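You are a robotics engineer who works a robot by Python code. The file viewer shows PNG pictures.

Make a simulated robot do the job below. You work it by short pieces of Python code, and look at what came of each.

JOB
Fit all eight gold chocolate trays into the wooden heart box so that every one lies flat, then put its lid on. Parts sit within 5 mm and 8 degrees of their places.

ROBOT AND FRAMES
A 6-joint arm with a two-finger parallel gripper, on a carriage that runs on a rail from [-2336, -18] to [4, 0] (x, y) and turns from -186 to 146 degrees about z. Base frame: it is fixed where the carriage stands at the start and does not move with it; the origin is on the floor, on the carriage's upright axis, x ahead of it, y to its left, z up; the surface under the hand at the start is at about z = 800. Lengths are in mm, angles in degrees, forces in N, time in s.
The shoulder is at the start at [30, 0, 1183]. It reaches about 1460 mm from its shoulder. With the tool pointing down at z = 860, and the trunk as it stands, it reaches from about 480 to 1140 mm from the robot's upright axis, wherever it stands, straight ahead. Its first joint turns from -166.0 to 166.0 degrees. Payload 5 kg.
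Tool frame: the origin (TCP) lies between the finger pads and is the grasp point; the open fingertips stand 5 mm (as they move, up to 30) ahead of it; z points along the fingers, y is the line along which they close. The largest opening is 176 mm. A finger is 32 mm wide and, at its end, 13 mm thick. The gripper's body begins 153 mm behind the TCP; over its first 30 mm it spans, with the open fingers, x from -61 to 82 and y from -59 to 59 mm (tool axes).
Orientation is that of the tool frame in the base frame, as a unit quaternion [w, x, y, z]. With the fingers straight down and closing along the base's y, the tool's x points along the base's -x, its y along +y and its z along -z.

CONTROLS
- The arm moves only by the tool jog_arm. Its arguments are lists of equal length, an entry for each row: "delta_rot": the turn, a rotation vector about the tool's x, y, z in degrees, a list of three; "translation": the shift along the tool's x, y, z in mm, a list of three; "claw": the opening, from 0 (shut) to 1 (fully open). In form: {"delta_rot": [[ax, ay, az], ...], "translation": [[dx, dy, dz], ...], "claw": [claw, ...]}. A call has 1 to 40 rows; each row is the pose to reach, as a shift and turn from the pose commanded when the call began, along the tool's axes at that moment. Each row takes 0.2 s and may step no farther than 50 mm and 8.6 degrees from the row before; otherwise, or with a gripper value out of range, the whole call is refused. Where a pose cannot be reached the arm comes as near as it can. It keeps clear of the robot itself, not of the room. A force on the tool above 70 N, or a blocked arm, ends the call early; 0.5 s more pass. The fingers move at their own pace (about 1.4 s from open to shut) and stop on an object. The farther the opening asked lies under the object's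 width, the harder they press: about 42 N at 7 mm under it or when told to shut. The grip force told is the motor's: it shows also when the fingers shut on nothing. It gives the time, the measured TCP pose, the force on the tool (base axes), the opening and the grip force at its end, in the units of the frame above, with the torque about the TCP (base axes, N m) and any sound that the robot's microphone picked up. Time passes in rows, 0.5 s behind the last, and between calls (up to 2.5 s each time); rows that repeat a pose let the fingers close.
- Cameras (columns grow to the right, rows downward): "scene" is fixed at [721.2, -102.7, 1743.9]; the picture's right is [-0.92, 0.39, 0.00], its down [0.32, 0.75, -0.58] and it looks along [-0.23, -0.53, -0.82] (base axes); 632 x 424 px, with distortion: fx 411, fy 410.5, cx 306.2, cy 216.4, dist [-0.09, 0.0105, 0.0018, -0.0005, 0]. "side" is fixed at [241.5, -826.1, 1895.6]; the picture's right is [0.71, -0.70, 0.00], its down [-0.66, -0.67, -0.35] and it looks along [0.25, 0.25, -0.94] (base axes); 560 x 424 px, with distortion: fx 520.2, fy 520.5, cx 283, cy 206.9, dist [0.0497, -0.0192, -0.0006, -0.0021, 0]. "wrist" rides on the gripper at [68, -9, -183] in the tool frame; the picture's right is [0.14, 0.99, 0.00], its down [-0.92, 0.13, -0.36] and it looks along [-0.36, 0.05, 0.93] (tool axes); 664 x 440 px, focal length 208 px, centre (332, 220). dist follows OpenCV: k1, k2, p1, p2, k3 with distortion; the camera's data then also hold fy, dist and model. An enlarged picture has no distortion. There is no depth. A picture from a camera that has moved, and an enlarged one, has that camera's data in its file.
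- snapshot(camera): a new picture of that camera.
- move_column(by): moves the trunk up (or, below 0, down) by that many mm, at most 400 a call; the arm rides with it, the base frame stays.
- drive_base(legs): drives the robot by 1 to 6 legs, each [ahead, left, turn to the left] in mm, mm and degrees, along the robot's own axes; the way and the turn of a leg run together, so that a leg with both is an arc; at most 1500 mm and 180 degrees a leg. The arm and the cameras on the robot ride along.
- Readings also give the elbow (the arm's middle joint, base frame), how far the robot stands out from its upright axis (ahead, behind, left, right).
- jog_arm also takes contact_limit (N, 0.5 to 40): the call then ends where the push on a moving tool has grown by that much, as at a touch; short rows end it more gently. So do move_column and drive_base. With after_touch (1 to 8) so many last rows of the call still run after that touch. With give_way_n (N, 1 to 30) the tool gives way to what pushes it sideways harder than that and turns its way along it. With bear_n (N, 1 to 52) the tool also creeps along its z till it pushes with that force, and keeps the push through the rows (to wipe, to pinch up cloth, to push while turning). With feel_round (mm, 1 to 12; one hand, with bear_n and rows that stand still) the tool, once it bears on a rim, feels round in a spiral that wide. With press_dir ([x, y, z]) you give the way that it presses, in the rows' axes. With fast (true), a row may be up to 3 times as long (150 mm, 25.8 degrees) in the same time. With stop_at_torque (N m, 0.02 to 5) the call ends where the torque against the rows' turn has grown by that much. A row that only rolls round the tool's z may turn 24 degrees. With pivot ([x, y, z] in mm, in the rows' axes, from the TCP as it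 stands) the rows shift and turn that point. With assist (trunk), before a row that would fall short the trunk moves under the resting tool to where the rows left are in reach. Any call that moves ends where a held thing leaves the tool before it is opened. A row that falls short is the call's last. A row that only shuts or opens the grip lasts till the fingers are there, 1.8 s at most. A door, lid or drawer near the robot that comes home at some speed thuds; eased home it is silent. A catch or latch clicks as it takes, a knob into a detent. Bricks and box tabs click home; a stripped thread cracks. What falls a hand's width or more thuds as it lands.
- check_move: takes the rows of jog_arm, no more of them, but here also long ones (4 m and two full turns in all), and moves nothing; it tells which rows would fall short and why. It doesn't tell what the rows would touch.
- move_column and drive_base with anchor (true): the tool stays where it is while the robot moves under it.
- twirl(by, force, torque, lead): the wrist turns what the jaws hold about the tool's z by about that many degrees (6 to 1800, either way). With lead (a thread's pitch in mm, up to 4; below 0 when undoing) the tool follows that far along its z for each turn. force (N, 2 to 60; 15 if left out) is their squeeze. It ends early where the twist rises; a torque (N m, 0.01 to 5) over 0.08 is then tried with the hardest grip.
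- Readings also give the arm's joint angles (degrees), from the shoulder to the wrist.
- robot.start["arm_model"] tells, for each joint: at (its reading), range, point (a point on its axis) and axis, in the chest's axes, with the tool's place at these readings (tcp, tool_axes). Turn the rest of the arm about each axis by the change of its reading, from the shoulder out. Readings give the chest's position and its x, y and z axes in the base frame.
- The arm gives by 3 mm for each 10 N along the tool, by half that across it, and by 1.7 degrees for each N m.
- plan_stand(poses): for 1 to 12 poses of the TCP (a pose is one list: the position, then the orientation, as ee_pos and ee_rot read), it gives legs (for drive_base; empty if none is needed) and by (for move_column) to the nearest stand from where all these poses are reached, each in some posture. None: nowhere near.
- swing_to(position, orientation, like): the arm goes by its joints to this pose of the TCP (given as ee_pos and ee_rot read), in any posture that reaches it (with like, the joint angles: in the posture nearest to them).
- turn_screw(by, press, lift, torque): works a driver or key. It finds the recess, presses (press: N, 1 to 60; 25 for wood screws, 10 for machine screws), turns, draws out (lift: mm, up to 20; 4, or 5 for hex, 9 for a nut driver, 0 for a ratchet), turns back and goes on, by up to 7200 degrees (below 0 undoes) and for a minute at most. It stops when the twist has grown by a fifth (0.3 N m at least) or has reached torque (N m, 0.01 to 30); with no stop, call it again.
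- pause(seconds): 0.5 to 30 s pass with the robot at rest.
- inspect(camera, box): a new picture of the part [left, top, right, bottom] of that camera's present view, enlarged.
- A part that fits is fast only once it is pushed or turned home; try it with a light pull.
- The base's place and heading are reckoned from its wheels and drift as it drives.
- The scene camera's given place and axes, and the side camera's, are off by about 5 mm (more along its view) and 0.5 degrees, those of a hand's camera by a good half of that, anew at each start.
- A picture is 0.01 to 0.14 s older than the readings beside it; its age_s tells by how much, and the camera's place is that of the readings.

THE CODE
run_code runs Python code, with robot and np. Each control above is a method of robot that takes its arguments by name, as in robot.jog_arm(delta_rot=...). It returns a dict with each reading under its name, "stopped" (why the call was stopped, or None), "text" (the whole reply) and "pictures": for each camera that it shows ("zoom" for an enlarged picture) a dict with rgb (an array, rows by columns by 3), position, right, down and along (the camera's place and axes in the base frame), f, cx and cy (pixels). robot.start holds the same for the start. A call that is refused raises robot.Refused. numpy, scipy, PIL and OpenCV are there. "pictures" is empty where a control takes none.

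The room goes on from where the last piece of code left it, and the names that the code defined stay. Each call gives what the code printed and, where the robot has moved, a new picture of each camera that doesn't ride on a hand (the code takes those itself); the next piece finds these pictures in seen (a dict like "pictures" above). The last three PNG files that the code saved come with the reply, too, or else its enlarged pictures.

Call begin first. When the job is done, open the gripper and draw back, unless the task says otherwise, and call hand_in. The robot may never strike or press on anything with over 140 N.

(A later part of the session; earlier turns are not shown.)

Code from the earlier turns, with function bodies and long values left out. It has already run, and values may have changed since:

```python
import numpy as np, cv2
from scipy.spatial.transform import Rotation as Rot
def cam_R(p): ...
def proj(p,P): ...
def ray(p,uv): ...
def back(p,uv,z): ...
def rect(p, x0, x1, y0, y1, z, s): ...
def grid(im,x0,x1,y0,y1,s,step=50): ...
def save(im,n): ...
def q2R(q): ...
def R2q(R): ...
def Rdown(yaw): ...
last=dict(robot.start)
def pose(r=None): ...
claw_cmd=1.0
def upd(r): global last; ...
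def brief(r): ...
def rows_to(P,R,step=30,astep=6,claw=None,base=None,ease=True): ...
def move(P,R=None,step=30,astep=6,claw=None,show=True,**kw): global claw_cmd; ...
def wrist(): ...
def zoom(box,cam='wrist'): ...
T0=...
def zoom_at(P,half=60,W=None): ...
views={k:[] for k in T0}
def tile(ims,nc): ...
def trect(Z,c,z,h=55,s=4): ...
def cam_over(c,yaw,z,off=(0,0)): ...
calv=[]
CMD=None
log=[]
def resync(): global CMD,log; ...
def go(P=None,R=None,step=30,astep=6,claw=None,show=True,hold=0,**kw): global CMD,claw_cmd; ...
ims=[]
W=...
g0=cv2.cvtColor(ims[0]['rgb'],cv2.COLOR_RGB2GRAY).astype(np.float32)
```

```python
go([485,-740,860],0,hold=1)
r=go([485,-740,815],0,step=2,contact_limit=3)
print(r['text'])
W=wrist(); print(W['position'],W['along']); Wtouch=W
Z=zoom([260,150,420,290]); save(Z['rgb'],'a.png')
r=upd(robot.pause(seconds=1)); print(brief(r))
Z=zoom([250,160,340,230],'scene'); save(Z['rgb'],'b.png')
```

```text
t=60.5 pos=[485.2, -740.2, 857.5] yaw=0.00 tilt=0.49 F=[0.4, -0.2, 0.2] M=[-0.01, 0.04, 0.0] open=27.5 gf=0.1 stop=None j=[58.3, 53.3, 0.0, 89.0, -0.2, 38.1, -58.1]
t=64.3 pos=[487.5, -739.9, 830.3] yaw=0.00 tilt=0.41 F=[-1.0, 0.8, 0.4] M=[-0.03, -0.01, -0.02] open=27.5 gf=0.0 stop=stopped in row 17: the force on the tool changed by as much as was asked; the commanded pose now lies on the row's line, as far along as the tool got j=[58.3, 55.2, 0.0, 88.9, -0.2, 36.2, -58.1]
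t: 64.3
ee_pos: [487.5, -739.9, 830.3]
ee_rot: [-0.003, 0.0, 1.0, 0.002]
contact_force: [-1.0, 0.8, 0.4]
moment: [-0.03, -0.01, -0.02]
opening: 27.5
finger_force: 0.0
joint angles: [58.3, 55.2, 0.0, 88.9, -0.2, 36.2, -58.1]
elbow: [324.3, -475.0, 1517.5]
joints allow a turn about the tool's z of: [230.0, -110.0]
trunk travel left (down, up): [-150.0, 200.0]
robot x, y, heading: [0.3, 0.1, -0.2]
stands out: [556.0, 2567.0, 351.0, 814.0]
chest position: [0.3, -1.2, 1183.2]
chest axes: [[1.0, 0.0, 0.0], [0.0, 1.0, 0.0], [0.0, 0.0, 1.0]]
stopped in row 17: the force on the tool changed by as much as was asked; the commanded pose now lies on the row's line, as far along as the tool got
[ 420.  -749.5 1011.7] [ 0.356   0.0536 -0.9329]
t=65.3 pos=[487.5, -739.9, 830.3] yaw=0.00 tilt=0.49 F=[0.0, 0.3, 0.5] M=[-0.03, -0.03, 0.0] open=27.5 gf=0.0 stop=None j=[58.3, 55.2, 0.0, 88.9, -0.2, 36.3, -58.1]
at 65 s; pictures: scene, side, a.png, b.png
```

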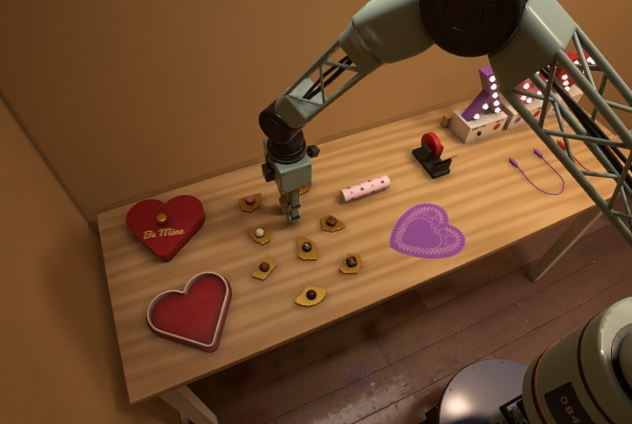

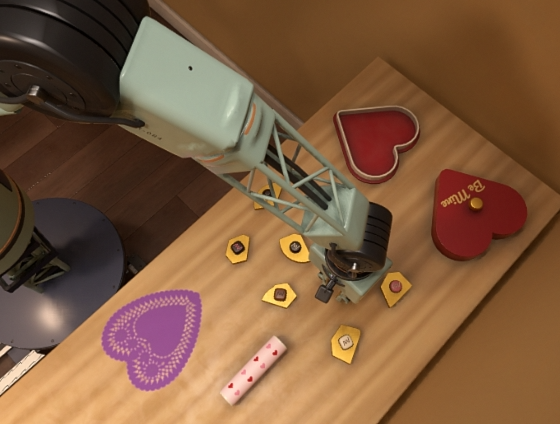

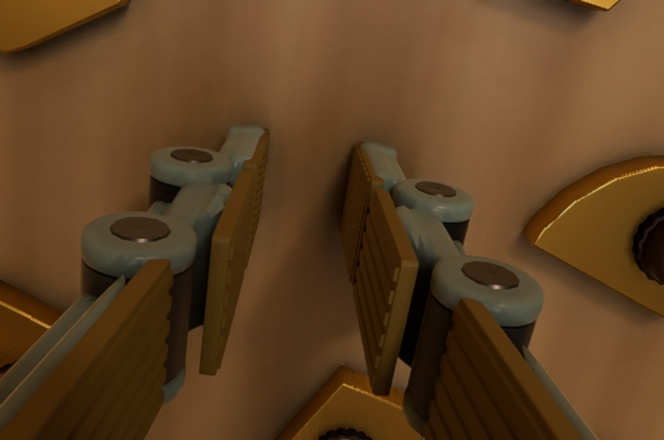

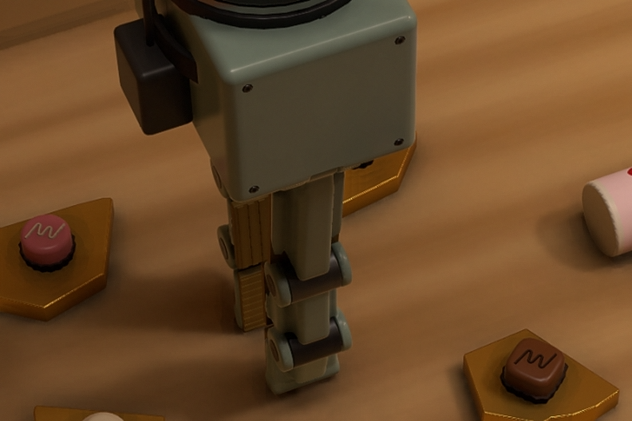

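```python
for dz in (1,1):
    go(CMD[0]-[0,0,dz],hold=3); W=wrist(); print(W['position'])
go([485,-740,930],0)
BC=(805,-560)
boxv=[]
for yaw,z,off in [(0,930,(0,0)),(0,930,(-70,0)),(0,930,(0,70)),(0,930,(0,-70)),(90,930,(0,0)),(-90,930,(0,0)),(-179,930,(0,0)),(-179,930,(60,0))]:
    go(cam_over(BC,yaw,z,off),yaw,claw=1.0 if yaw in(0,-179) else 0.9,show=False,hold=2)
    W=wrist()
    Z=zoom_at([*BC,820],112,W); boxv.append(Z)
    print(brief(last),Z['position'],Z['f'])
save(tile([trect(Z,BC,810,120,2) for Z in boxv[:4]],2),'a.png')
save(tile([trect(Z,BC,810,120,2) for Z in boxv[4:]],2),'b.png')
save(boxv[0]['rgb'],'c.png')
```

```text
t=66.2 pos=[487.5, -739.9, 830.2] yaw=0.00 tilt=0.32 F=[-0.8, -1.0, 2.1] M=[-0.07, -0.01, -0.01] open=27.5 gf=0.1 stop=None j=[58.3, 55.2, 0.0, 89.0, -0.2, 36.1, -58.1]
[ 419.9 -749.3 1011.5]
t=67.1 pos=[487.5, -739.9, 830.1] yaw=0.00 tilt=0.26 F=[-0.8, 0.2, 4.4] M=[-0.06, -0.04, 0.0] open=27.5 gf=0.0 stop=None j=[58.3, 55.2, 0.0, 89.0, -0.1, 36.1, -58.1]
[ 419.7 -749.2 1011.4]
t=68.4 pos=[482.8, -740.8, 929.3] yaw=-0.11 tilt=0.47 F=[0.1, 0.3, 0.1] M=[0.09, 0.1, 0.04] open=27.5 gf=0.1 stop=None j=[58.7, 48.5, 0.0, 89.3, 0.4, 41.9, -58.8]
t=71.9 pos=[870.7, -552.0, 929.7] yaw=-0.23 tilt=0.16 F=[0.4, -1.1, 0.8] M=[-0.01, 0.02, -0.02] open=175.7 gf=0.2 stop=None j=[33.2, 59.4, 0.0, 62.7, 0.0, 57.6, -33.0] [ 802.  -559.3 1111.6] 491.3
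t=73.1 pos=[800.6, -551.4, 931.1] yaw=-0.23 tilt=0.47 F=[-0.1, -0.2, 0.2] M=[0.04, 0.0, 0.0] open=175.7 gf=0.0 stop=None j=[35.7, 54.0, 0.0, 75.4, 0.3, 50.1, -35.6] [ 730.2 -559.1 1111.7] 589.6
t=74.6 pos=[870.0, -481.5, 933.1] yaw=-0.23 tilt=0.36 F=[0.0, -0.9, -0.2] M=[0.01, -0.01, 0.01] open=175.7 gf=0.0 stop=None j=[29.8, 55.8, 0.0, 71.0, 0.1, 52.9, -29.6] [ 801.4 -488.7 1113.3] 482.2
t=76.1 pos=[870.5, -621.9, 932.8] yaw=-0.23 tilt=0.41 F=[0.0, -0.9, 0.1] M=[-0.05, 0.0, -0.02] open=175.7 gf=0.0 stop=None j=[36.6, 63.7, 0.0, 52.2, 0.5, 64.0, -36.6] [ 802.5 -631.  1114.5] 507.7
t=79.9 pos=[793.8, -493.0, 930.5] yaw=89.92 tilt=0.32 F=[0.4, 0.8, 0.2] M=[-0.01, 0.03, 0.02] open=158.8 gf=0.0 stop=None j=[32.9, 51.3, 0.0, 81.9, 0.4, 46.6, -123.1] [ 803.1 -561.8 1113.5] 496.1
t=86.6 pos=[812.0, -627.3, 932.2] yaw=-90.16 tilt=0.00 F=[-0.1, 0.1, 0.3] M=[-0.04, 0.03, 0.0] open=158.8 gf=0.0 stop=None j=[38.8, 59.3, 0.0, 62.9, 0.1, 57.8, 51.2] [ 802.6 -561.2 1112.9] 490.8
t=90.2 pos=[734.5, -568.9, 932.2] yaw=-179.20 tilt=0.34 F=[0.0, 0.6, -0.3] M=[-0.01, -0.03, -0.03] open=175.5 gf=0.0 stop=None j=[39.1, 51.1, 0.0, 82.4, 0.3, 46.2, 139.9] [ 802.4 -560.6 1114.9] 496.1
t=91.2 pos=[797.2, -572.2, 928.7] yaw=-179.31 tilt=0.26 F=[-0.1, 1.2, -0.6] M=[-0.01, 0.03, -0.01] open=175.5 gf=0.0 stop=None j=[36.8, 55.0, 0.0, 73.3, 0.2, 51.6, 142.3] [ 863.1 -560.3 1113.4] 574.6
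at 91 s; pictures: scene, side, a.png, b.png, c.png
```

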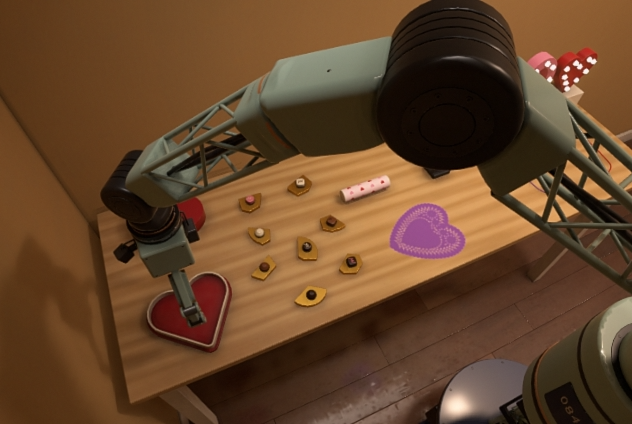

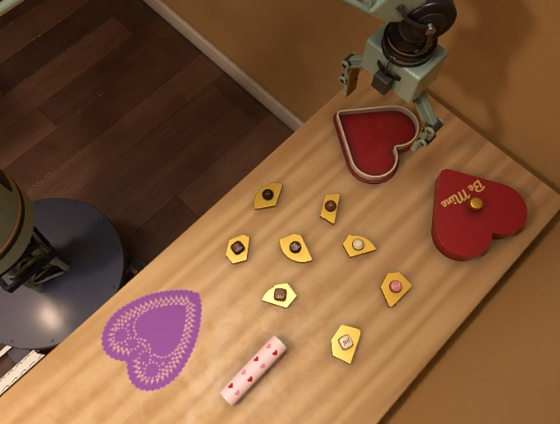

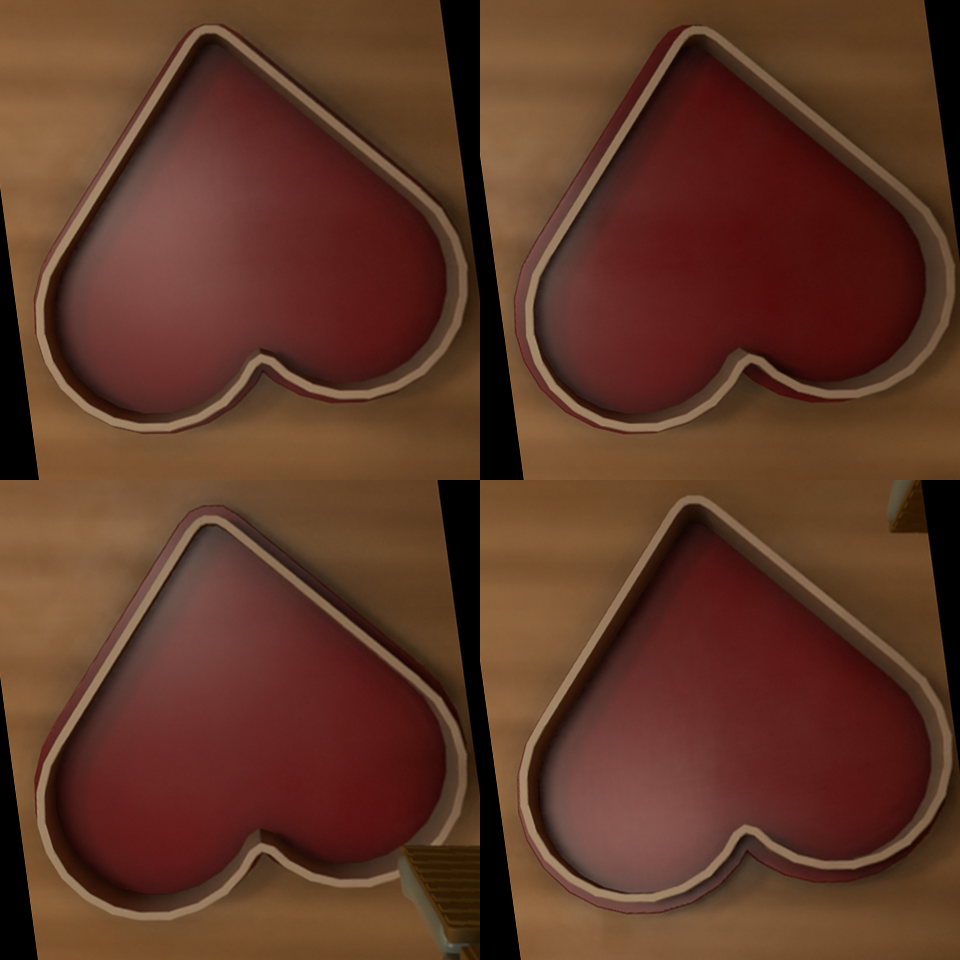

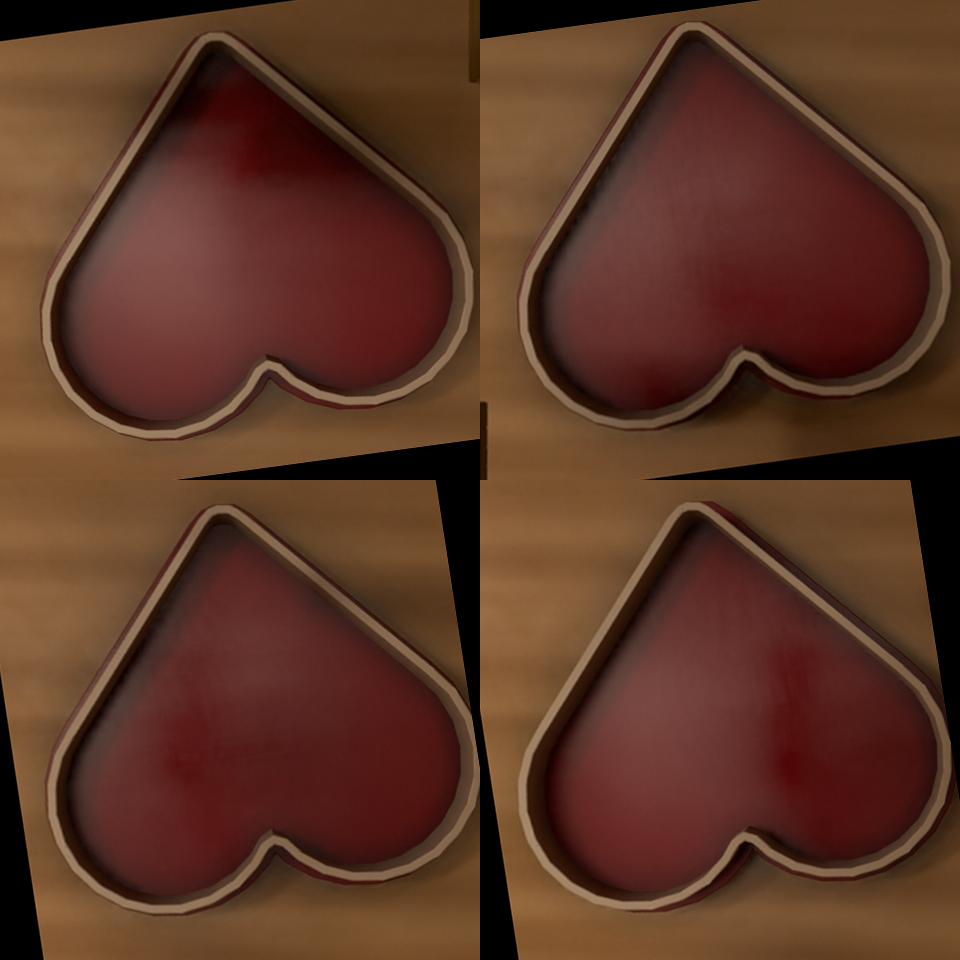

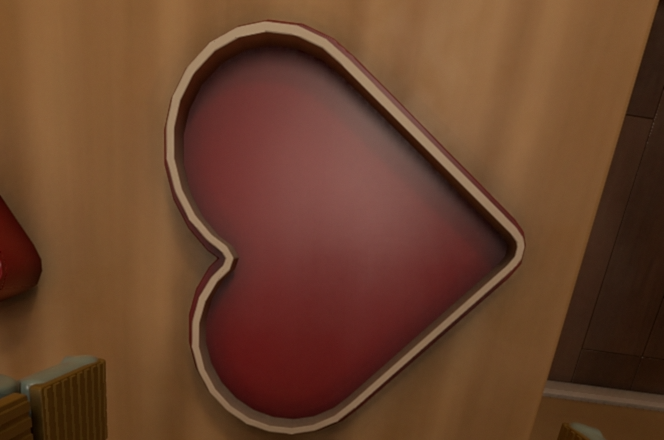

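```python
from scipy.optimize import least_squares
from scipy.ndimage import map_coordinates, gaussian_filter1d
from scipy.spatial import cKDTree
MC=np.zeros(6)  # mount correction in camera axes: translation, rotvec(deg)
def corr(Z,m=None):
    m=MC if m is None else m
    U,_,Vt=np.linalg.svd(cam_R(Z)); R=U@Vt
    Q=dict(Z); Q['position']=np.asarray(Z['position'])+m[:3]@R
    R2=Rot.from_rotvec(m[3:],degrees=True).as_matrix().T@R
    Q['right'],Q['down'],Q['along']=R2
    return Q
def area(p): return 0.5*np.sum(p[:,0]*np.roll(p[:,1],-1)-np.roll(p[:,0],-1)*p[:,1])
def ccw(p): p=np.array(p,float); return p if area(p)>0 else p[::-1].copy()
def samp(poly,ds=1.0,margin=1.5):
    P=[];N=[];I=[]
    for i in range(len(poly)):
        a,b=poly[i],poly[(i+1)%len(poly)]; L=np.linalg.norm(b-a); d=(b-a)/L
        mg=min(margin,L*0.3)
        for t in np.linspace(mg,L-mg,max(2,int((L-2*mg)/ds)+1)):
            P.append(a+d*t); N.append([d[1],-d[0]]); I.append(i)
    return np.array(P),np.array(N),np.array(I)
def edges(Z,P,N,z,rng=2.0,sign=-1,ch=(0,1,0),sig=2,logi=False):
    img=Z['rgb'].astype(float)@np.array(ch,float)
    if logi: img=np.log(np.maximum(img,0)+15)*100
    t=np.arange(-rng-0.5,rng+0.51,0.1)
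    Q=P[:,None,:]+t[None,:,None]*N[:,None,:]
    uv=proj(Z,np.concatenate([Q,np.full(Q.shape[:2]+(1,),z)],-1))
    pr=map_coordinates(img,[uv[...,1],uv[...,0]],order=1,mode='nearest')
    g=sign*gaussian_filter1d(pr,sig,axis=1,order=1)*10
    g[:,:5]=-1e3; g[:,-5:]=-1e3
    j=g.argmax(1); ar=np.arange(len(P)); s=g[ar,j]
    uvj=uv[ar,j]; h,w=img.shape
    ok=(uvj[:,0]>2)&(uvj[:,0]<w-3)&(uvj[:,1]>2)&(uvj[:,1]<h-3)&(j>5)&(j<len(t)-6)
    return uvj,t[j],s*ok
px={'A':[(47,229),(205,341),(403,237),(390,213),(354,173),(306,142),(253,126),(200,126),(148,138),(99,165),(60,204)],
'B':[(677-440,99),(806-440,152),(826-440,211),(659-440,345),(553-440,280),(560-440,179)],
'C':[(176,65),(307,120),(340,175),(250,406),(222,397),(181,368),(144,325),(120,275),(112,225),(116,170),(135,120)],
'D':[(721-440,105),(822-440,196),(566-440,359),(537-440,215)],
'E':[(87,131),(146,114),(196,115),(238,124),(259,120),(348,187),(326,324),(190,334)],
'F':[(570-440,113),(677-440,92),(687-440,120),(716-440,146),(743-440,189),(759-440,240),(761-440,295),(746-440,358),(527-440,239)],
'G':[(152,99),(307,75),(374,187),(382,212),(380,230),(367,245),(121,345),(68,194)],
'H':[(697-440,86),(774-440,150),(762-440,311),(500-440,304),(482-440,297),(560-440,120)]}
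def px2w(k,z):
    p=np.array(px[k],float); c=T0[k]
    Wd=np.c_[c[0]-55+(p[:,0]+.5)/4,c[1]+55-(p[:,1]+.5)/4,np.full(len(p),805)]
    Z=views[k][0]
    return ccw(back(corr(Z),proj(Z,Wd),z)[:,:2])
def coarse(Z,P,N,z,rng=6,sign=-1,ch=(0,1,0),st=0.5):
    img=cv2.GaussianBlur(Z['rgb'].astype(np.float32),(0,0),1.0)@np.array(ch,np.float32)
    best=(-1e9,None)
    for dx in np.arange(-rng,rng+.01,st):
        for dy in np.arange(-rng,rng+.01,st):
            v=[]
            for o in (-.5,.5):
                uv=proj(Z,np.c_[P+[dx,dy]+N*o,np.full(len(P),z)])
                v.append(map_coordinates(img,[uv[:,1],uv[:,0]],order=1,mode='nearest'))
            s=np.clip(sign*(v[1]-v[0]),-20,40).mean()
            if s>best[0]: best=(s,np.array([dx,dy]))
    return best[1]
# box rim, inner edge from the first view
Z=boxv[0]; im=rect(Z,685,925,-680,-440,830,4)
mask=((im[...,1]>105)&(im[...,2]>75)&(im[...,1].astype(int)-im[...,2]>15)).astype(np.uint8)
save(grid(im,685,925,-680,-440,4,20),'a.png')
save(mask*255,'b.png')
```

```text
at 91 s; pictures: a.png, b.png
```

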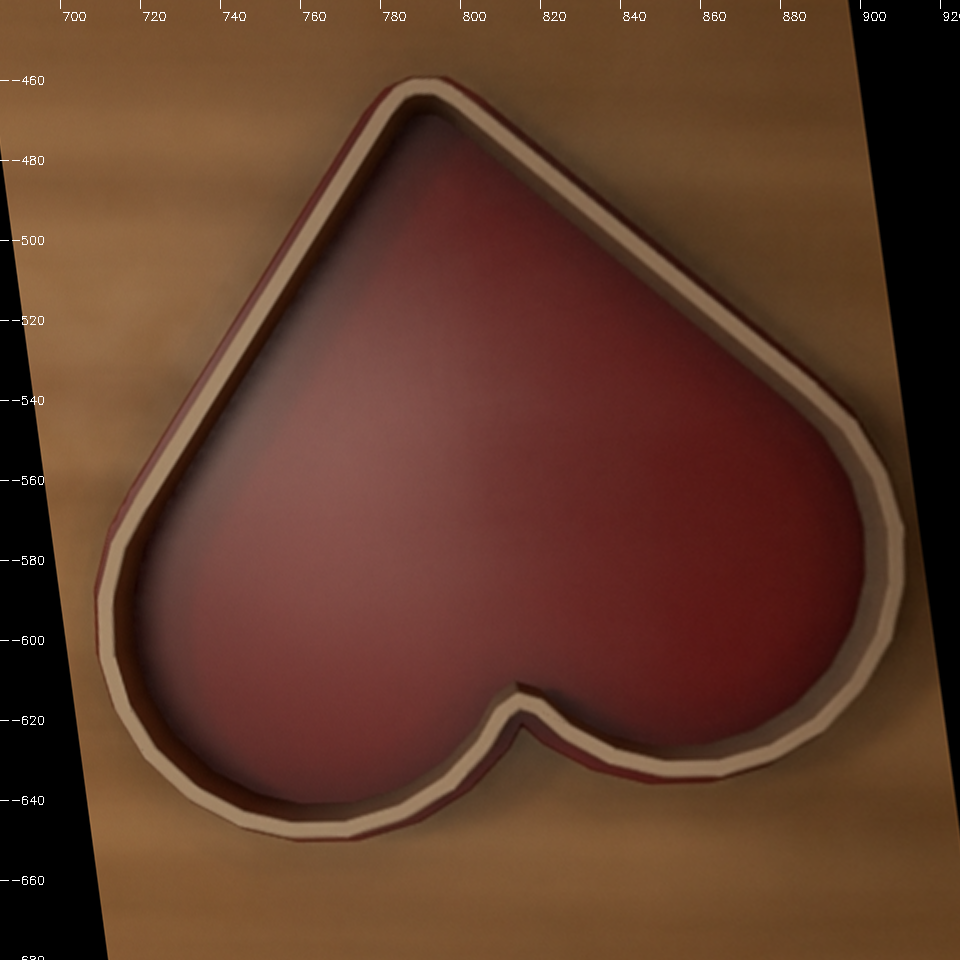

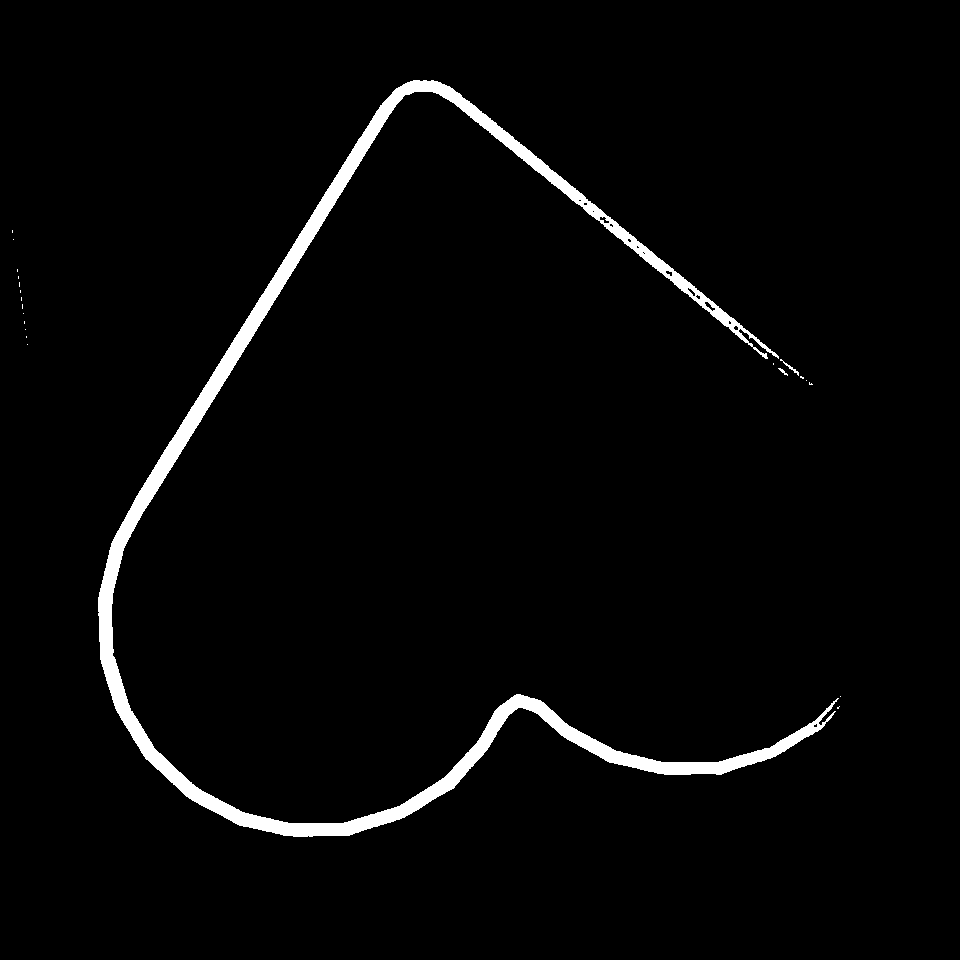

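```python
bp=np.array([(419,94),(434,94),(449,103),(807,394),(841,425),(871,474),(887,528),(888,583),(874,635),(850,680),(815,718),(770,746),(719,761),(665,761),(614,749),(571,724),(543,701),(517,693),(495,708),(476,741),(444,778),(399,806),(346,822),(291,822),(243,811),(196,786),(157,748),(130,705),(114,655),(113,601),(126,548),(148,508),(392,115),(405,99)],float)
BOX0=ccw(np.c_[685+(bp[:,0]+.5)/4,-440-(bp[:,1]+.5)/4])
C0p=px2w('C',817)
def collect(vs,poly,z,sign,ch,ds,crs=True,thr=8,rng=1.5):
    out=[]
    P,N,I=samp(poly,ds)
    for Z in vs:
        Zc=corr(Z)
        d=coarse(Zc,P[::3],N[::3],z,7,sign,ch) if crs else np.zeros(2)
        uv,t,s=edges(Zc,P+d,N,z,rng,sign,ch)
        ok=s>thr
        out.append((Z,uv[ok],I[ok]))
    return out
def line_res(poly,pts,I):
    a=poly[I]; b=poly[(I+1)%len(poly)]; d=b-a; d/=np.linalg.norm(d,axis=1)[:,None]
    return (pts[:,0]-a[:,0])*d[:,1]-(pts[:,1]-a[:,1])*d[:,0]
oc=collect([views['C'][0]]+calv[1:],C0p,817,-1,(0.5,0.5,0),1.5,thr=20)
ob=collect(boxv,BOX0,830,1,(0,0.5,0.5),3,thr=8)
print([len(o[1]) for o in oc],[len(o[1]) for o in ob])
nC,nB=len(C0p),len(BOX0)
def unpack(x): return x[:6],x[6],x[7],x[8:8+2*nC].reshape(-1,2),x[8+2*nC:].reshape(-1,2)
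def res(x,split=False):
    m,zc,zb,pc,pb=unpack(x); R=[]
    for Z,uv,I in oc: R.append(line_res(pc,back(corr(Z,m),uv,zc)[:,:2],I))
    for Z,uv,I in ob: R.append(line_res(pb,back(corr(Z,m),uv,zb)[:,:2],I))
    if split: return R
    return np.concatenate(R+[m[:3]/3*1.0,m[3:]/0.3*1.0,0.05*(pc-C0p).ravel(),0.05*(pb-BOX0).ravel()])
x0=np.r_[np.zeros(6),817,830,C0p.ravel(),BOX0.ravel()]
s=least_squares(res,x0,loss='soft_l1',f_scale=0.4)
m,zc,zb,pc,pb=unpack(s.x); print(m.round(2),zc,zb)
print([round(float(np.median(np.abs(r))),2) for r in res(s.x,True)])
def fit2d(poly,pts,I,rot=True):
    c=poly.mean(0)
    def f(x): return line_res(xf(poly-c,x[2])+c+x[:2],pts,I)
    return least_squares(f,np.zeros(3),loss='soft_l1',f_scale=0.3).x
def xf(p,a):
    a=np.radians(a); return np.asarray(p)@np.array([[np.cos(a),np.sin(a)],[-np.sin(a),np.cos(a)]])
for Z,uv,I in oc: print('C',fit2d(pc,back(corr(Z,m),uv,zc)[:,:2],I).round(2))
for Z,uv,I in ob: print('B',fit2d(pb,back(corr(Z,m),uv,zb)[:,:2],I).round(2))
```

```text
[122, 122, 122, 122, 122, 122, 122, 122] [188, 188, 183, 188, 188, 188, 188, 188]
[ 0.98  2.36 -0.87 -0.14 -0.12 -0.29] 820.154302336464 829.7937253480529
[0.05, 0.07, 0.25, 1.54, 0.83, 0.17, 0.31, 0.3, 0.17, 0.39, 0.13, 1.06, 0.36, 1.02, 0.47, 0.56]
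C [-0.03 -0.03 -0.03]
C [-0.01 -0.04 -0.01]
C [0.34 0.13 0.16]
C [-1.54  0.67  0.06]
C [-0.47  1.14  0.01]
C [ 0.14 -0.22  0.02]
C [-0.09 -0.74  0.  ]
C [ 0.37 -0.09  0.02]
B [-0.21  0.23 -0.04]
B [-0.44  0.38  0.05]
B [ 0.12 -0.05 -0.06]
B [1.43 0.46 0.04]
B [ 0.06 -0.57  0.15]
B [-1.03 -1.06  0.09]
B [ 0.6  -0.53  0.02]
B [-0.43  0.81  0.07]
at 91 s; pictures: none, as the robot has not moved
```

```python
MC=m.copy(); BOX=pb.copy(); ZT=818.; ZR=830.
def refine(Z,poly,z,sign=-1,ch=(0.5,0.5,0),rng=1.2,thr=8,ds=0.7):
    Zc=corr(Z); P,N,I=samp(poly,ds,1.0)
    uv,t,s=edges(Zc,P,N,z,rng,sign,ch); ok=s>thr
    pts=back(Zc,uv[ok],z)[:,:2]; I=I[ok]
    f=lambda x: np.r_[line_res(x.reshape(-1,2),pts,I),0.15*(x-poly.ravel())]
    return least_squares(f,poly.ravel(),loss='soft_l1',f_scale=0.2).x.reshape(-1,2)
TP={}
for k in T0:
    p=px2w(k,ZT); q=refine(views[k][0],p,ZT)
    TP[k]=p  # outer outline as picked (includes the dark bevel)
    L=np.linalg.norm(np.roll(p,-1,0)-p,axis=1)
    d=np.roll(p,-1,0)-p; an=np.degrees(np.arctan2(d[:,1],d[:,0])); ia=180-((an-np.roll(an,1)+180)%360-180)
    print(k,round(area(p)),round(area(q)),'L',L.round(1),'ang',ia.round(0))
print(sum(area(p) for p in TP.values()),area(BOX), np.linalg.norm(np.roll(BOX,-1,0)-BOX,axis=1).sum())
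print(BOX.round(1).tolist())
```

```text
A 2681 2662 L [46.4 53.6  6.5 12.9 13.7 13.3 12.7 12.8 13.4 13.2  6.7] ang [ 98. 117.  89. 166. 165. 164. 163. 167. 164. 164. 162.]
B 2400 2380 L [24.2 29.8 51.3 14.9 33.4 33.9] ang [128. 118. 110. 110. 131. 123.]
C 2912 2882 L [12.8 13.2 12.1 13.3 13.6 12.   7.1 59.4 15.4 34.  16.4] ang [164. 163. 167. 163. 165. 166. 163.  93. 128. 144. 104.]
D 1991 2007 L [35.2 72.7 32.6 51.3] ang [110.  69.  74. 107.]
E 2300 2285 L [32.7 33.2 26.7  5.1 10.3 12.  14.7 54.5] ang [113. 103. 118. 132. 203. 169. 163.  79.]
F 2196 2203 L [59.7 15.5 13.2 12.8 12.2  9.3  7.1 26.1 31.9] ang [100.  75. 165. 165. 165. 164. 208.  99. 120.]
G 3108 3052 L [38.3 63.6  4.8  4.3  6.3 31.3 37.5 30.3] ang [119.  87. 153. 145. 156. 167. 112. 140.]
H 2825 2785 L [46.3  4.6 62.8 38.7 24.  33.8] ang [128.  87. 160.  93. 125. 126.]
20412.318882584776 22747.806657299225 599.2846724763979
[[788.6, -464.5], [785.2, -468.1], [723.2, -569.2], [718.6, -577.7], [715.5, -590.6], [715.9, -604.2], [719.7, -616.7], [726.2, -627.5], [736.6, -637.3], [748.4, -643.5], [760.9, -646.5], [774.3, -646.2], [787.6, -642.2], [798.6, -635.3], [806.9, -626.5], [812.1, -617.4], [817.7, -613.4], [824.1, -615.2], [830.8, -621.5], [842.0, -627.5], [855.0, -630.6], [868.4, -630.3], [880.6, -626.7], [891.4, -620.3], [900.8, -610.7], [907.6, -598.6], [910.8, -585.7], [910.6, -571.9], [906.6, -558.9], [898.8, -546.7], [889.0, -537.8], [799.6, -464.9], [795.0, -462.9], [790.2, -463.6]]
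at 91 s; pictures: none, as the robot has not moved
```

```python
# chocolate centres (rect px of the first views), near nadir
cpx={'A':(223,222),'B':(679-440,216),'C':(219,224),'D':(663-440,223),'E':(229,218),'F':(655-440,217),'G':(219,200),'H':(645-440,212)}
CH={}
for k in T0:
    c=T0[k]; p=cpx[k]; Z=views[k][0]
    CH[k]=back(corr(Z),proj(Z,[[c[0]-55+(p[0]+.5)/4,c[1]+55-(p[1]+.5)/4,805]]),ZT+5)[0,:2]
LP={k:TP[k]-CH[k] for k in T0}
def place(k,ps): return xf(LP[k],ps[2])+ps[:2]
def align(k,i,j,a,b):
    p,q=LP[k][i],LP[k][j]; a=np.array(a,float); b=np.array(b,float)
    an=np.degrees(np.arctan2(*(b-a)[::-1])-np.arctan2(*(q-p)[::-1])); an=(an+180)%360-180
    return np.r_[(a+b)/2-xf((p+q)/2,an),an]
PS={}
PS['G']=align('G',1,6,(848,-507),(769,-498))
PS['D']=align('D',1,2,(768,-500),(730,-562))
PS['C']=align('C',10,7,(729,-564),(755,-643))
PS['F']=align('F',1,7,(757,-643),(816,-611))
PS['E']=align('E',3,7,(819,-611),(860,-629))
PS['A']=align('A',2,0,(862,-629),(900,-551))
PS['H']=align('H',1,3,(899,-549),(850,-508))
PS['B']=align('B',2,3,(796,-522),(769,-566))
def sdist(poly,pts):
    a=poly; b=np.roll(poly,-1,0); d=b-a
    t=np.clip(((pts[:,None]-a)*d).sum(-1)/(d*d).sum(-1),0,1)
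    D=np.linalg.norm(pts[:,None]-(a+t[...,None]*d),axis=-1).min(1)
    x,y=pts[:,0:1],pts[:,1:2]
    cr=((a[:,1]>y)!=(b[:,1]>y))&(x<d[:,0]*(y-a[:,1])/(d[:,1]+1e-12)+a[:,0])
    return np.where(cr.sum(1)%2==1,-D,D)
def draw(PS,name,box=None,s=4):
    box=BOX if box is None else box
    im=np.full((220*s,230*s,3),255,np.uint8)
    f=lambda p: np.round(np.c_[(p[:,0]-700)*s,(-445-p[:,1])*s]*16).astype(np.int32)
    cv2.polylines(im,[f(box)],True,(160,0,0),1,cv2.LINE_AA,4)
    for k,ps in PS.items():
        cv2.polylines(im,[f(place(k,ps))],True,(0,0,0),1,cv2.LINE_AA,4)
        c=f(ps[None,:2])[0]//16; cv2.circle(im,tuple(map(int,c)),13*s,(120,70,20),1); cv2.putText(im,k,(int(c[0])-8,int(c[1])+8),0,0.8,(0,0,200),2)
    save(im,name)
draw(PS,'a.png')
```

```text
at 91 s; pictures: a.png
```

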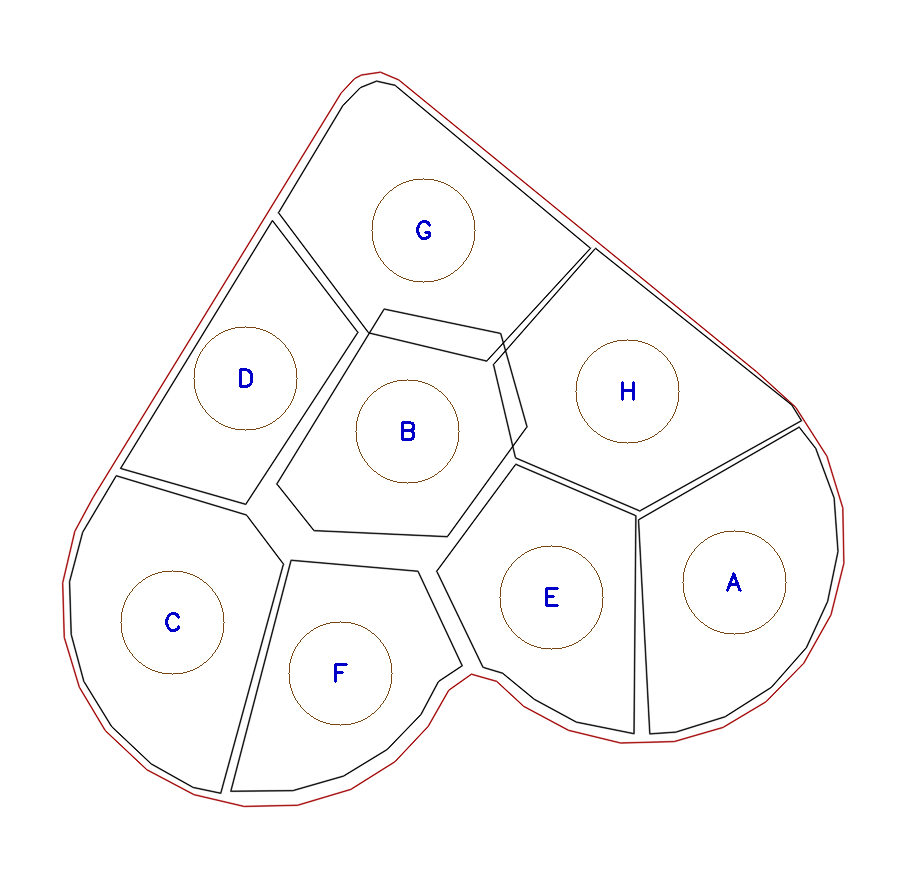

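```python
KS=list('ABCDEFGH')
PS['B'][:2]+=[-3,-7]
def solve(PS,box,free=KS):
    LS={k:samp(LP[k],3,1.0)[0] for k in KS}
    def f(x,out=False):
        ps=dict(PS); ps.update({k:x[3*i:3*i+3] for i,k in enumerate(free)})
        pl={k:place(k,ps[k]) for k in KS}; R=[]
        for k in KS:
            pts=xf(LS[k],ps[k][2])+ps[k][:2]
            D=np.array([-sdist(box,pts)]+[sdist(pl[j],pts) for j in KS if j!=k])
            w=D.argmin(0)==0; d=D.min(0)
            R.append((d,w))
        if out: return ps,R
        return np.concatenate([(d-np.where(w,x[-1],x[-2]))*np.where(w,1.4,1) for d,w in R])
    s=least_squares(f,np.r_[np.concatenate([PS[k] for k in free]),2,2])
    ps,R=f(s.x,True)
    print('gaps',s.x[-2:].round(2))
    for k,(d,w) in zip(KS,R): print(k,np.round(ps[k],1),'min',d.min().round(2),'max',d.max().round(2))
    return ps
PS=solve(PS,BOX); draw(PS,'a.png')
print({k:CH[k].round(1).tolist() for k in KS})
```

```text
gaps [2.84 1.49]
A [ 883.5 -592.2 -117.7] min 1.05 max 3.14
B [ 796.2 -560.3 -162.1] min 2.39 max 3.3
C [ 742.8 -601.2    7.1] min 1.27 max 3.1
D [ 760.8 -539.5 -154.2] min 1.46 max 3.09
E [ 836.5 -595.4  152.7] min 0.89 max 3.14
F [ 785.7 -615.5  -75.8] min 1.11 max 3.13
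G [ 805.4 -501.5  118.5] min 0.91 max 3.01
H [ 856.8 -543.1  141.7] min 1.11 max 3.3
{'A': [530.0, -490.1], 'B': [399.3, -532.0], 'C': [487.1, -619.8], 'D': [611.2, -607.4], 'E': [391.7, -669.1], 'F': [587.3, -711.0], 'G': [416.2, -829.9], 'H': [573.8, -827.7]}
at 91 s; pictures: a.png
```

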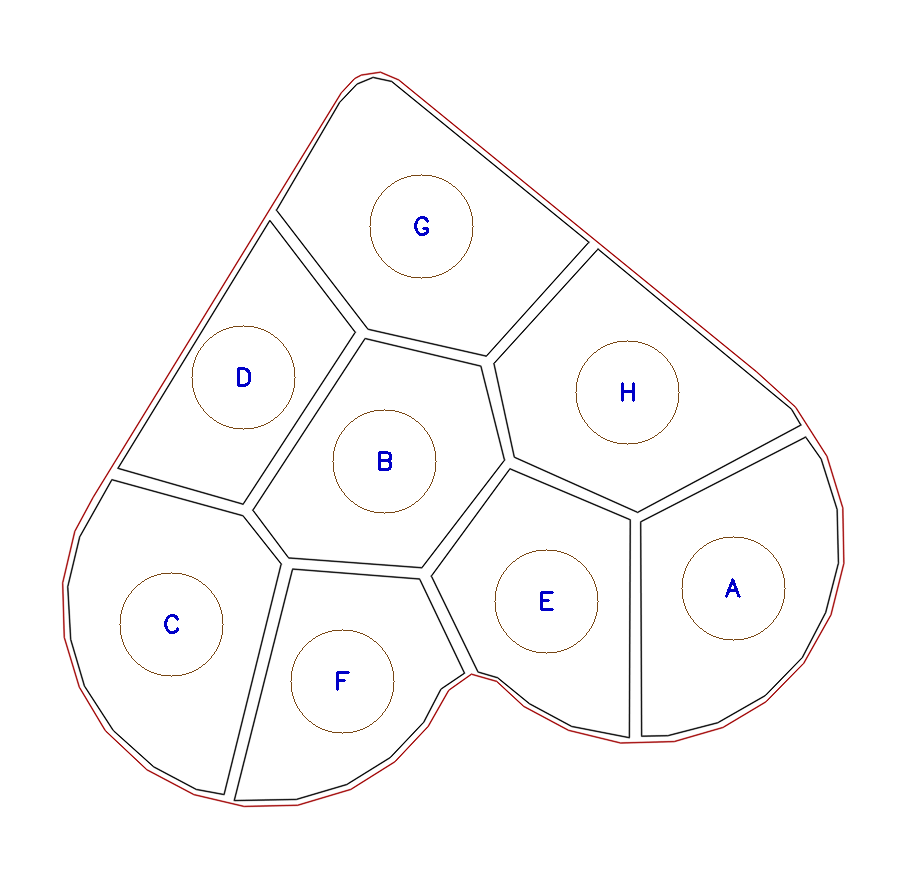

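```python
go([720,-640,890],-179,hold=2)
W=wrist(); obl={}
for k in 'DFAC':
    obl[k]=zoom_at([*CH[k],815],50,W)
save(W['rgb'],'a.png')
save(tile([obl[k]['rgb'] for k in 'DFAC'],2),'b.png')
Z=zoom([240,170,380,310],'scene'); save(cv2.resize(Z['rgb'],None,fx=1.6,fy=1.6,interpolation=cv2.INTER_CUBIC),'c.png')
```

```text
t=92.6 pos=[718.3, -640.6, 888.0] yaw=-179.08 tilt=0.51 F=[0.4, -0.5, 0.6] M=[-0.01, 0.05, -0.01] open=175.5 gf=0.1 stop=None j=[43.1, 56.0, 0.0, 76.8, 0.6, 46.9, 135.6]
at 93 s; pictures: scene, side, a.png, b.png, c.png
```

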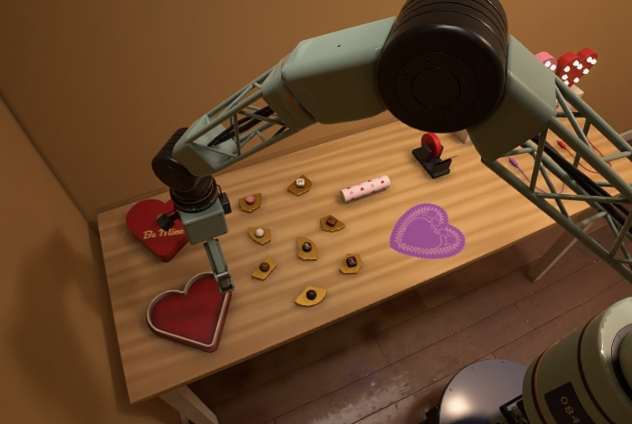

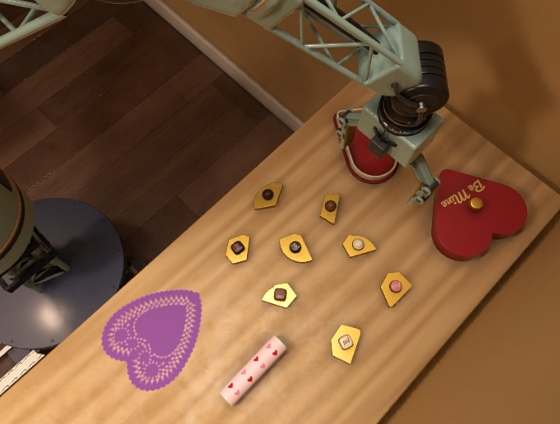

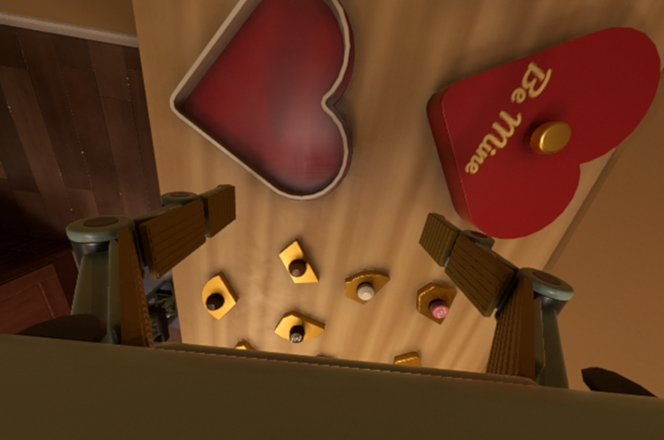

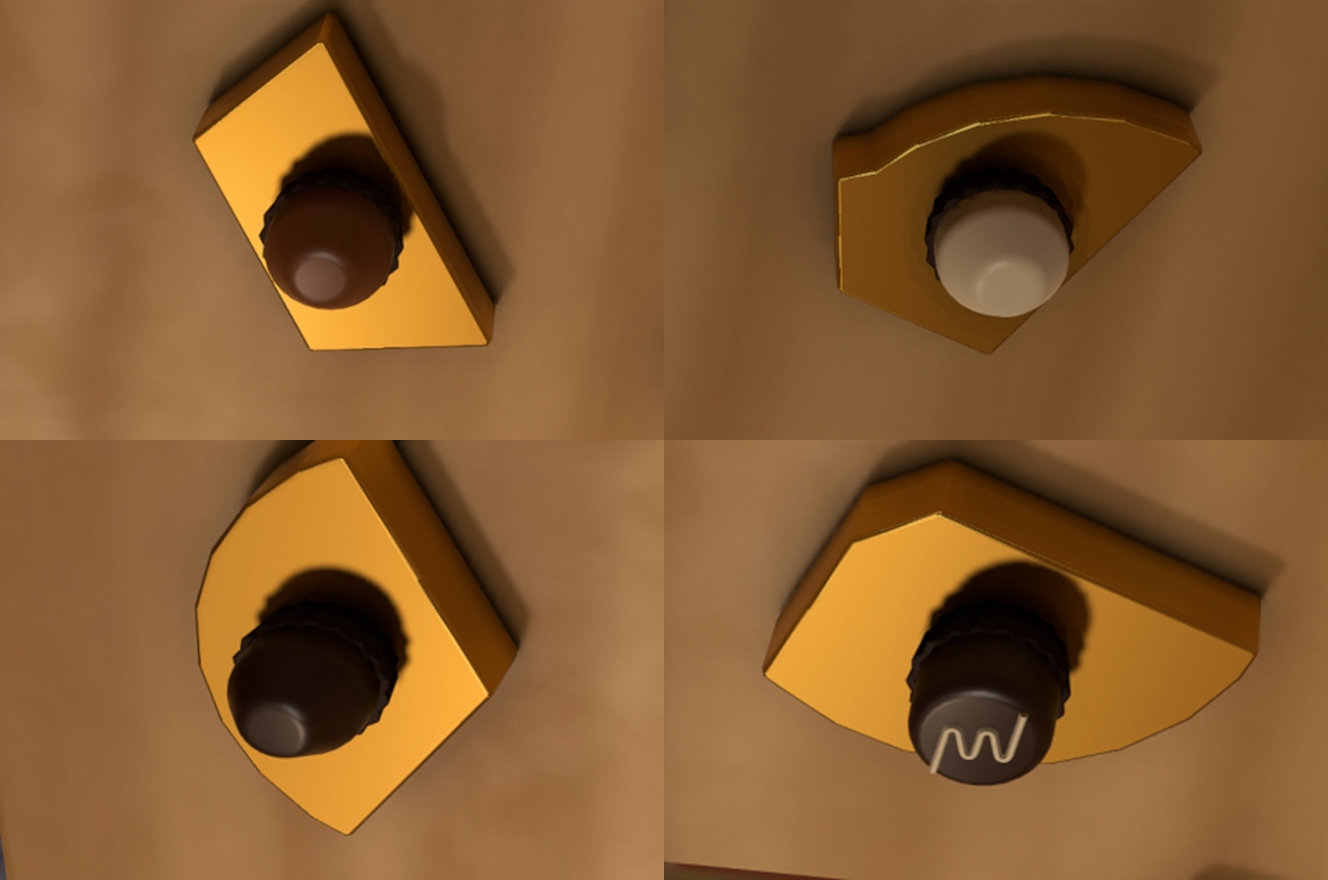

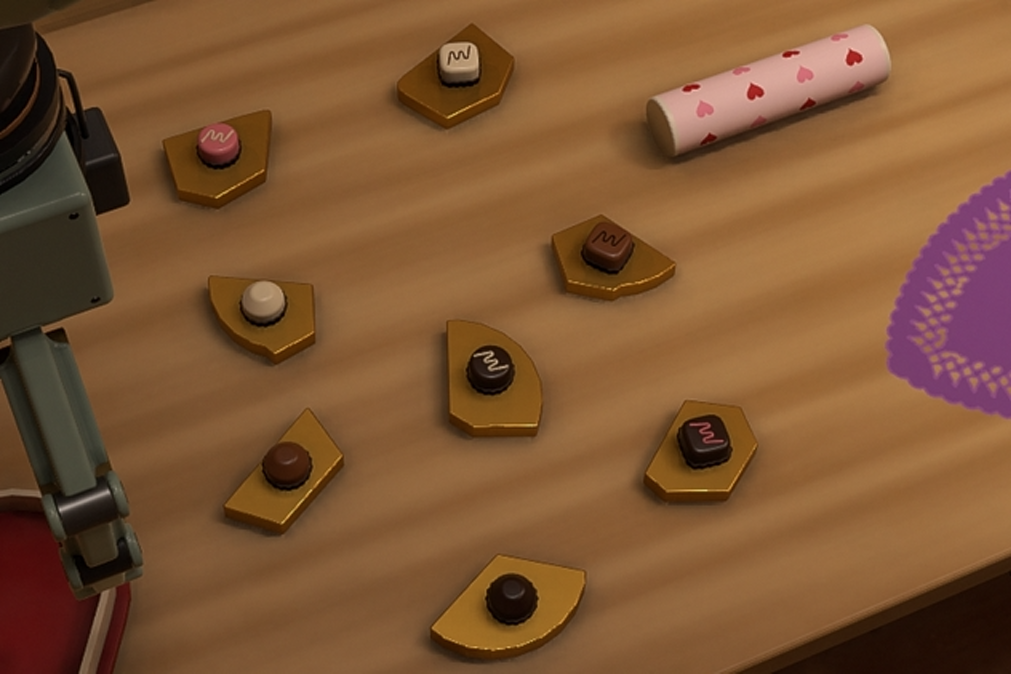

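```python
def z_at(Z,uv,xy):
    Zc=corr(Z); d=ray(Zc,uv)[0]; o=Zc['position']
    t=((np.array(xy)-o[:2])@d[:2])/(d[:2]@d[:2]); P=o+t*d
    return P[2],np.linalg.norm(P[:2]-xy)
def nearest_z(k,uv,zg):
    p=back(corr(obl[k]),[uv],zg)[0,:2]; i=np.argmin(np.linalg.norm(TP[k]-p,axis=1))
    return np.round(z_at(obl[k],[uv],TP[k][i]),1)
for uv in [(323,42),(194,140),(311,349),(490,343)]: print('D top',nearest_z('D',uv,818))
for uv in [(331,11),(495,305)]: print('D bot',nearest_z('D',uv,805))
for uv in [(941,514),(853,543),(764,672),(1253,657)]: print('C top',nearest_z('C',np.array(uv)-[664,440],818))
for uv in [(953,458),(1261,596),(870,487)]: print('C bot',nearest_z('C',np.array(uv)-[664,440],805))
for uv in [(345,459),(490,694),(349,834)]: print('A top',nearest_z('A',np.array(uv)-[0,440],818))
for uv in [(518,647)]: print('A bot',nearest_z('A',np.array(uv)-[0,440],805))
for k,uv in {'D':(319,273),'F':(339,283),'A':(280,290),'C':(319,302)}.items(): print(k,'choc top',np.round(z_at(obl[k],[uv],CH[k]),1))
Zb=zoom([160,0,460,200]); save(Zb['rgb'],'a.png')
Zl=zoom([400,10,664,250]); save(Zl['rgb'],'b.png')
Wobl=W
```

```text
D top [817.6   1.6]
D top [817.8   1.3]
D top [818.2   1. ]
D top [818.3   1.6]
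D bot [805.   1.]
D bot [806.    1.8]
C top [817.    0.9]
C top [8.176e+02 3.000e-01]
C top [8.174e+02 5.000e-01]
C top [8.184e+02 3.000e-01]
C bot [8.05e+02 7.00e-01]
C bot [805.9   1.2]
C bot [8.057e+02 5.000e-01]
A top [815.8   1.1]
A top [8.166e+02 6.000e-01]
A top [816.7   0.9]
A bot [8.046e+02 6.000e-01]
D choc top [8.346e+02 8.000e-01]
F choc top [8.334e+02 2.000e-01]
A choc top [833.8   1.3]
C choc top [833.8   1.5]
at 93 s; pictures: a.png, b.png
```

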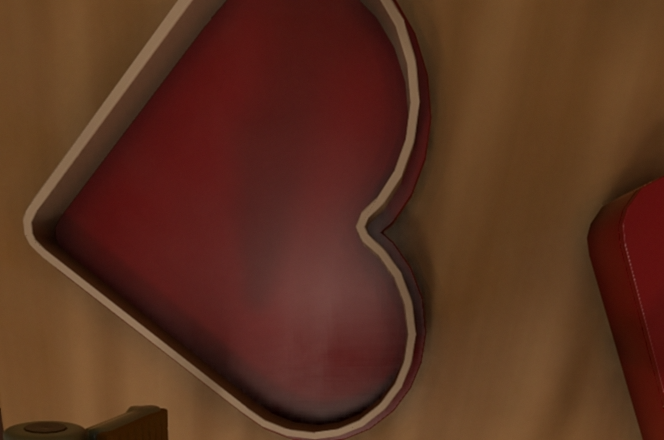

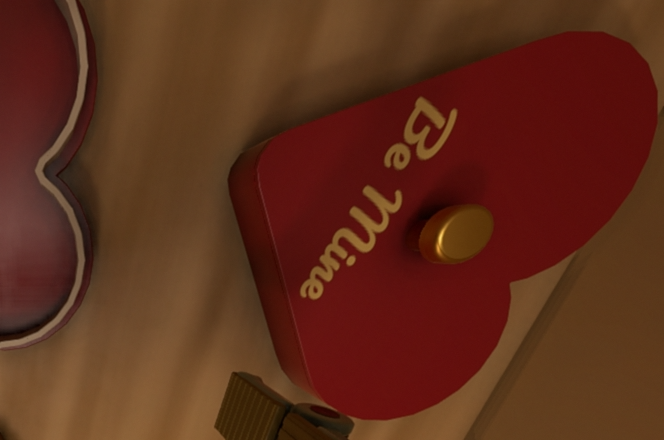

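```python
ZT=817.5; ZTAB=805.4; LEAD=24.6
vs=calv+boxv+list(obl.values())[:1]
offs=[];rs=[]
for Z in vs:
    p,R=Z['ee']; offs.append(R.inv().apply(Z['position']-p)); rs.append((R.inv()*Rot.from_matrix(cam_R(Z).T)).as_quat())
offs=np.array(offs); print(offs.mean(0),offs.std(0))
MR=Rot.from_quat(rs).mean(); MT=offs.mean(0); print(MR.as_matrix().T.round(4), np.degrees([(MR.inv()*Rot.from_quat(q)).magnitude() for q in rs]).round(2))
def tool_of(Z):
    R=Rot.from_matrix(cam_R(Z).T)*MR.inv(); return np.asarray(Z['position'])-R.apply(MT),R
# box floor height
for Z in boxv:
    Zc=corr(Z); P,N,I=samp(BOX,3)
    uv,t,s=edges(Zc,P,N,ZR,2.5,1,(0,.5,.5)); ok=s>8
    d=fit2d(BOX,back(Zc,uv[ok],ZR)[:,:2],I[ok]); P=P+d[:2]
    far=((P-Zc['position'][:2])*N).sum(1)>95
    if far.sum()<8: continue
    img=cv2.GaussianBlur(Z['rgb'].astype(np.float32),(0,0),0.7); img=img[...,1]/(img[...,0]+5)
    zs=np.arange(800,826,0.5); v=[]
    for z in zs:
        uv=proj(Zc,np.c_[P[far],np.full(far.sum(),z)]); v.append(map_coordinates(img,[uv[:,1],uv[:,0]],order=1,mode='nearest').mean())
    print(far.sum(),zs[np.argmax(np.gradient(v))],end=' | ')
print()
# squares: direction of faces on the table (deg)
SQ={}
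for k in 'BEG':
    im=trect(corr(views[k][0]),CH[k],826,20,10)
    SQ[k]=im
save(np.hstack([SQ[k] for k in 'BEG']),'a.png')
```

```text
[  68.08345085   -8.97796485 -182.11546033] [1.28861736 1.12371191 1.02144958]
[[ 1.380e-01  9.904e-01 -5.000e-04]
 [-9.231e-01  1.285e-01 -3.624e-01]
 [-3.589e-01  5.050e-02  9.320e-01]] [0.19 0.21 0.16 0.17 0.16 0.18 0.07 0.11 0.11 0.12 0.07 0.05 0.11 0.13
 0.16 0.16 0.08]
46 812.5 | 91 812.5 | 76 813.0 | 104 813.0 | 42 812.5 | 38 812.0 | 38 814.5 | 76 813.5 |
at 93 s; pictures: a.png
```

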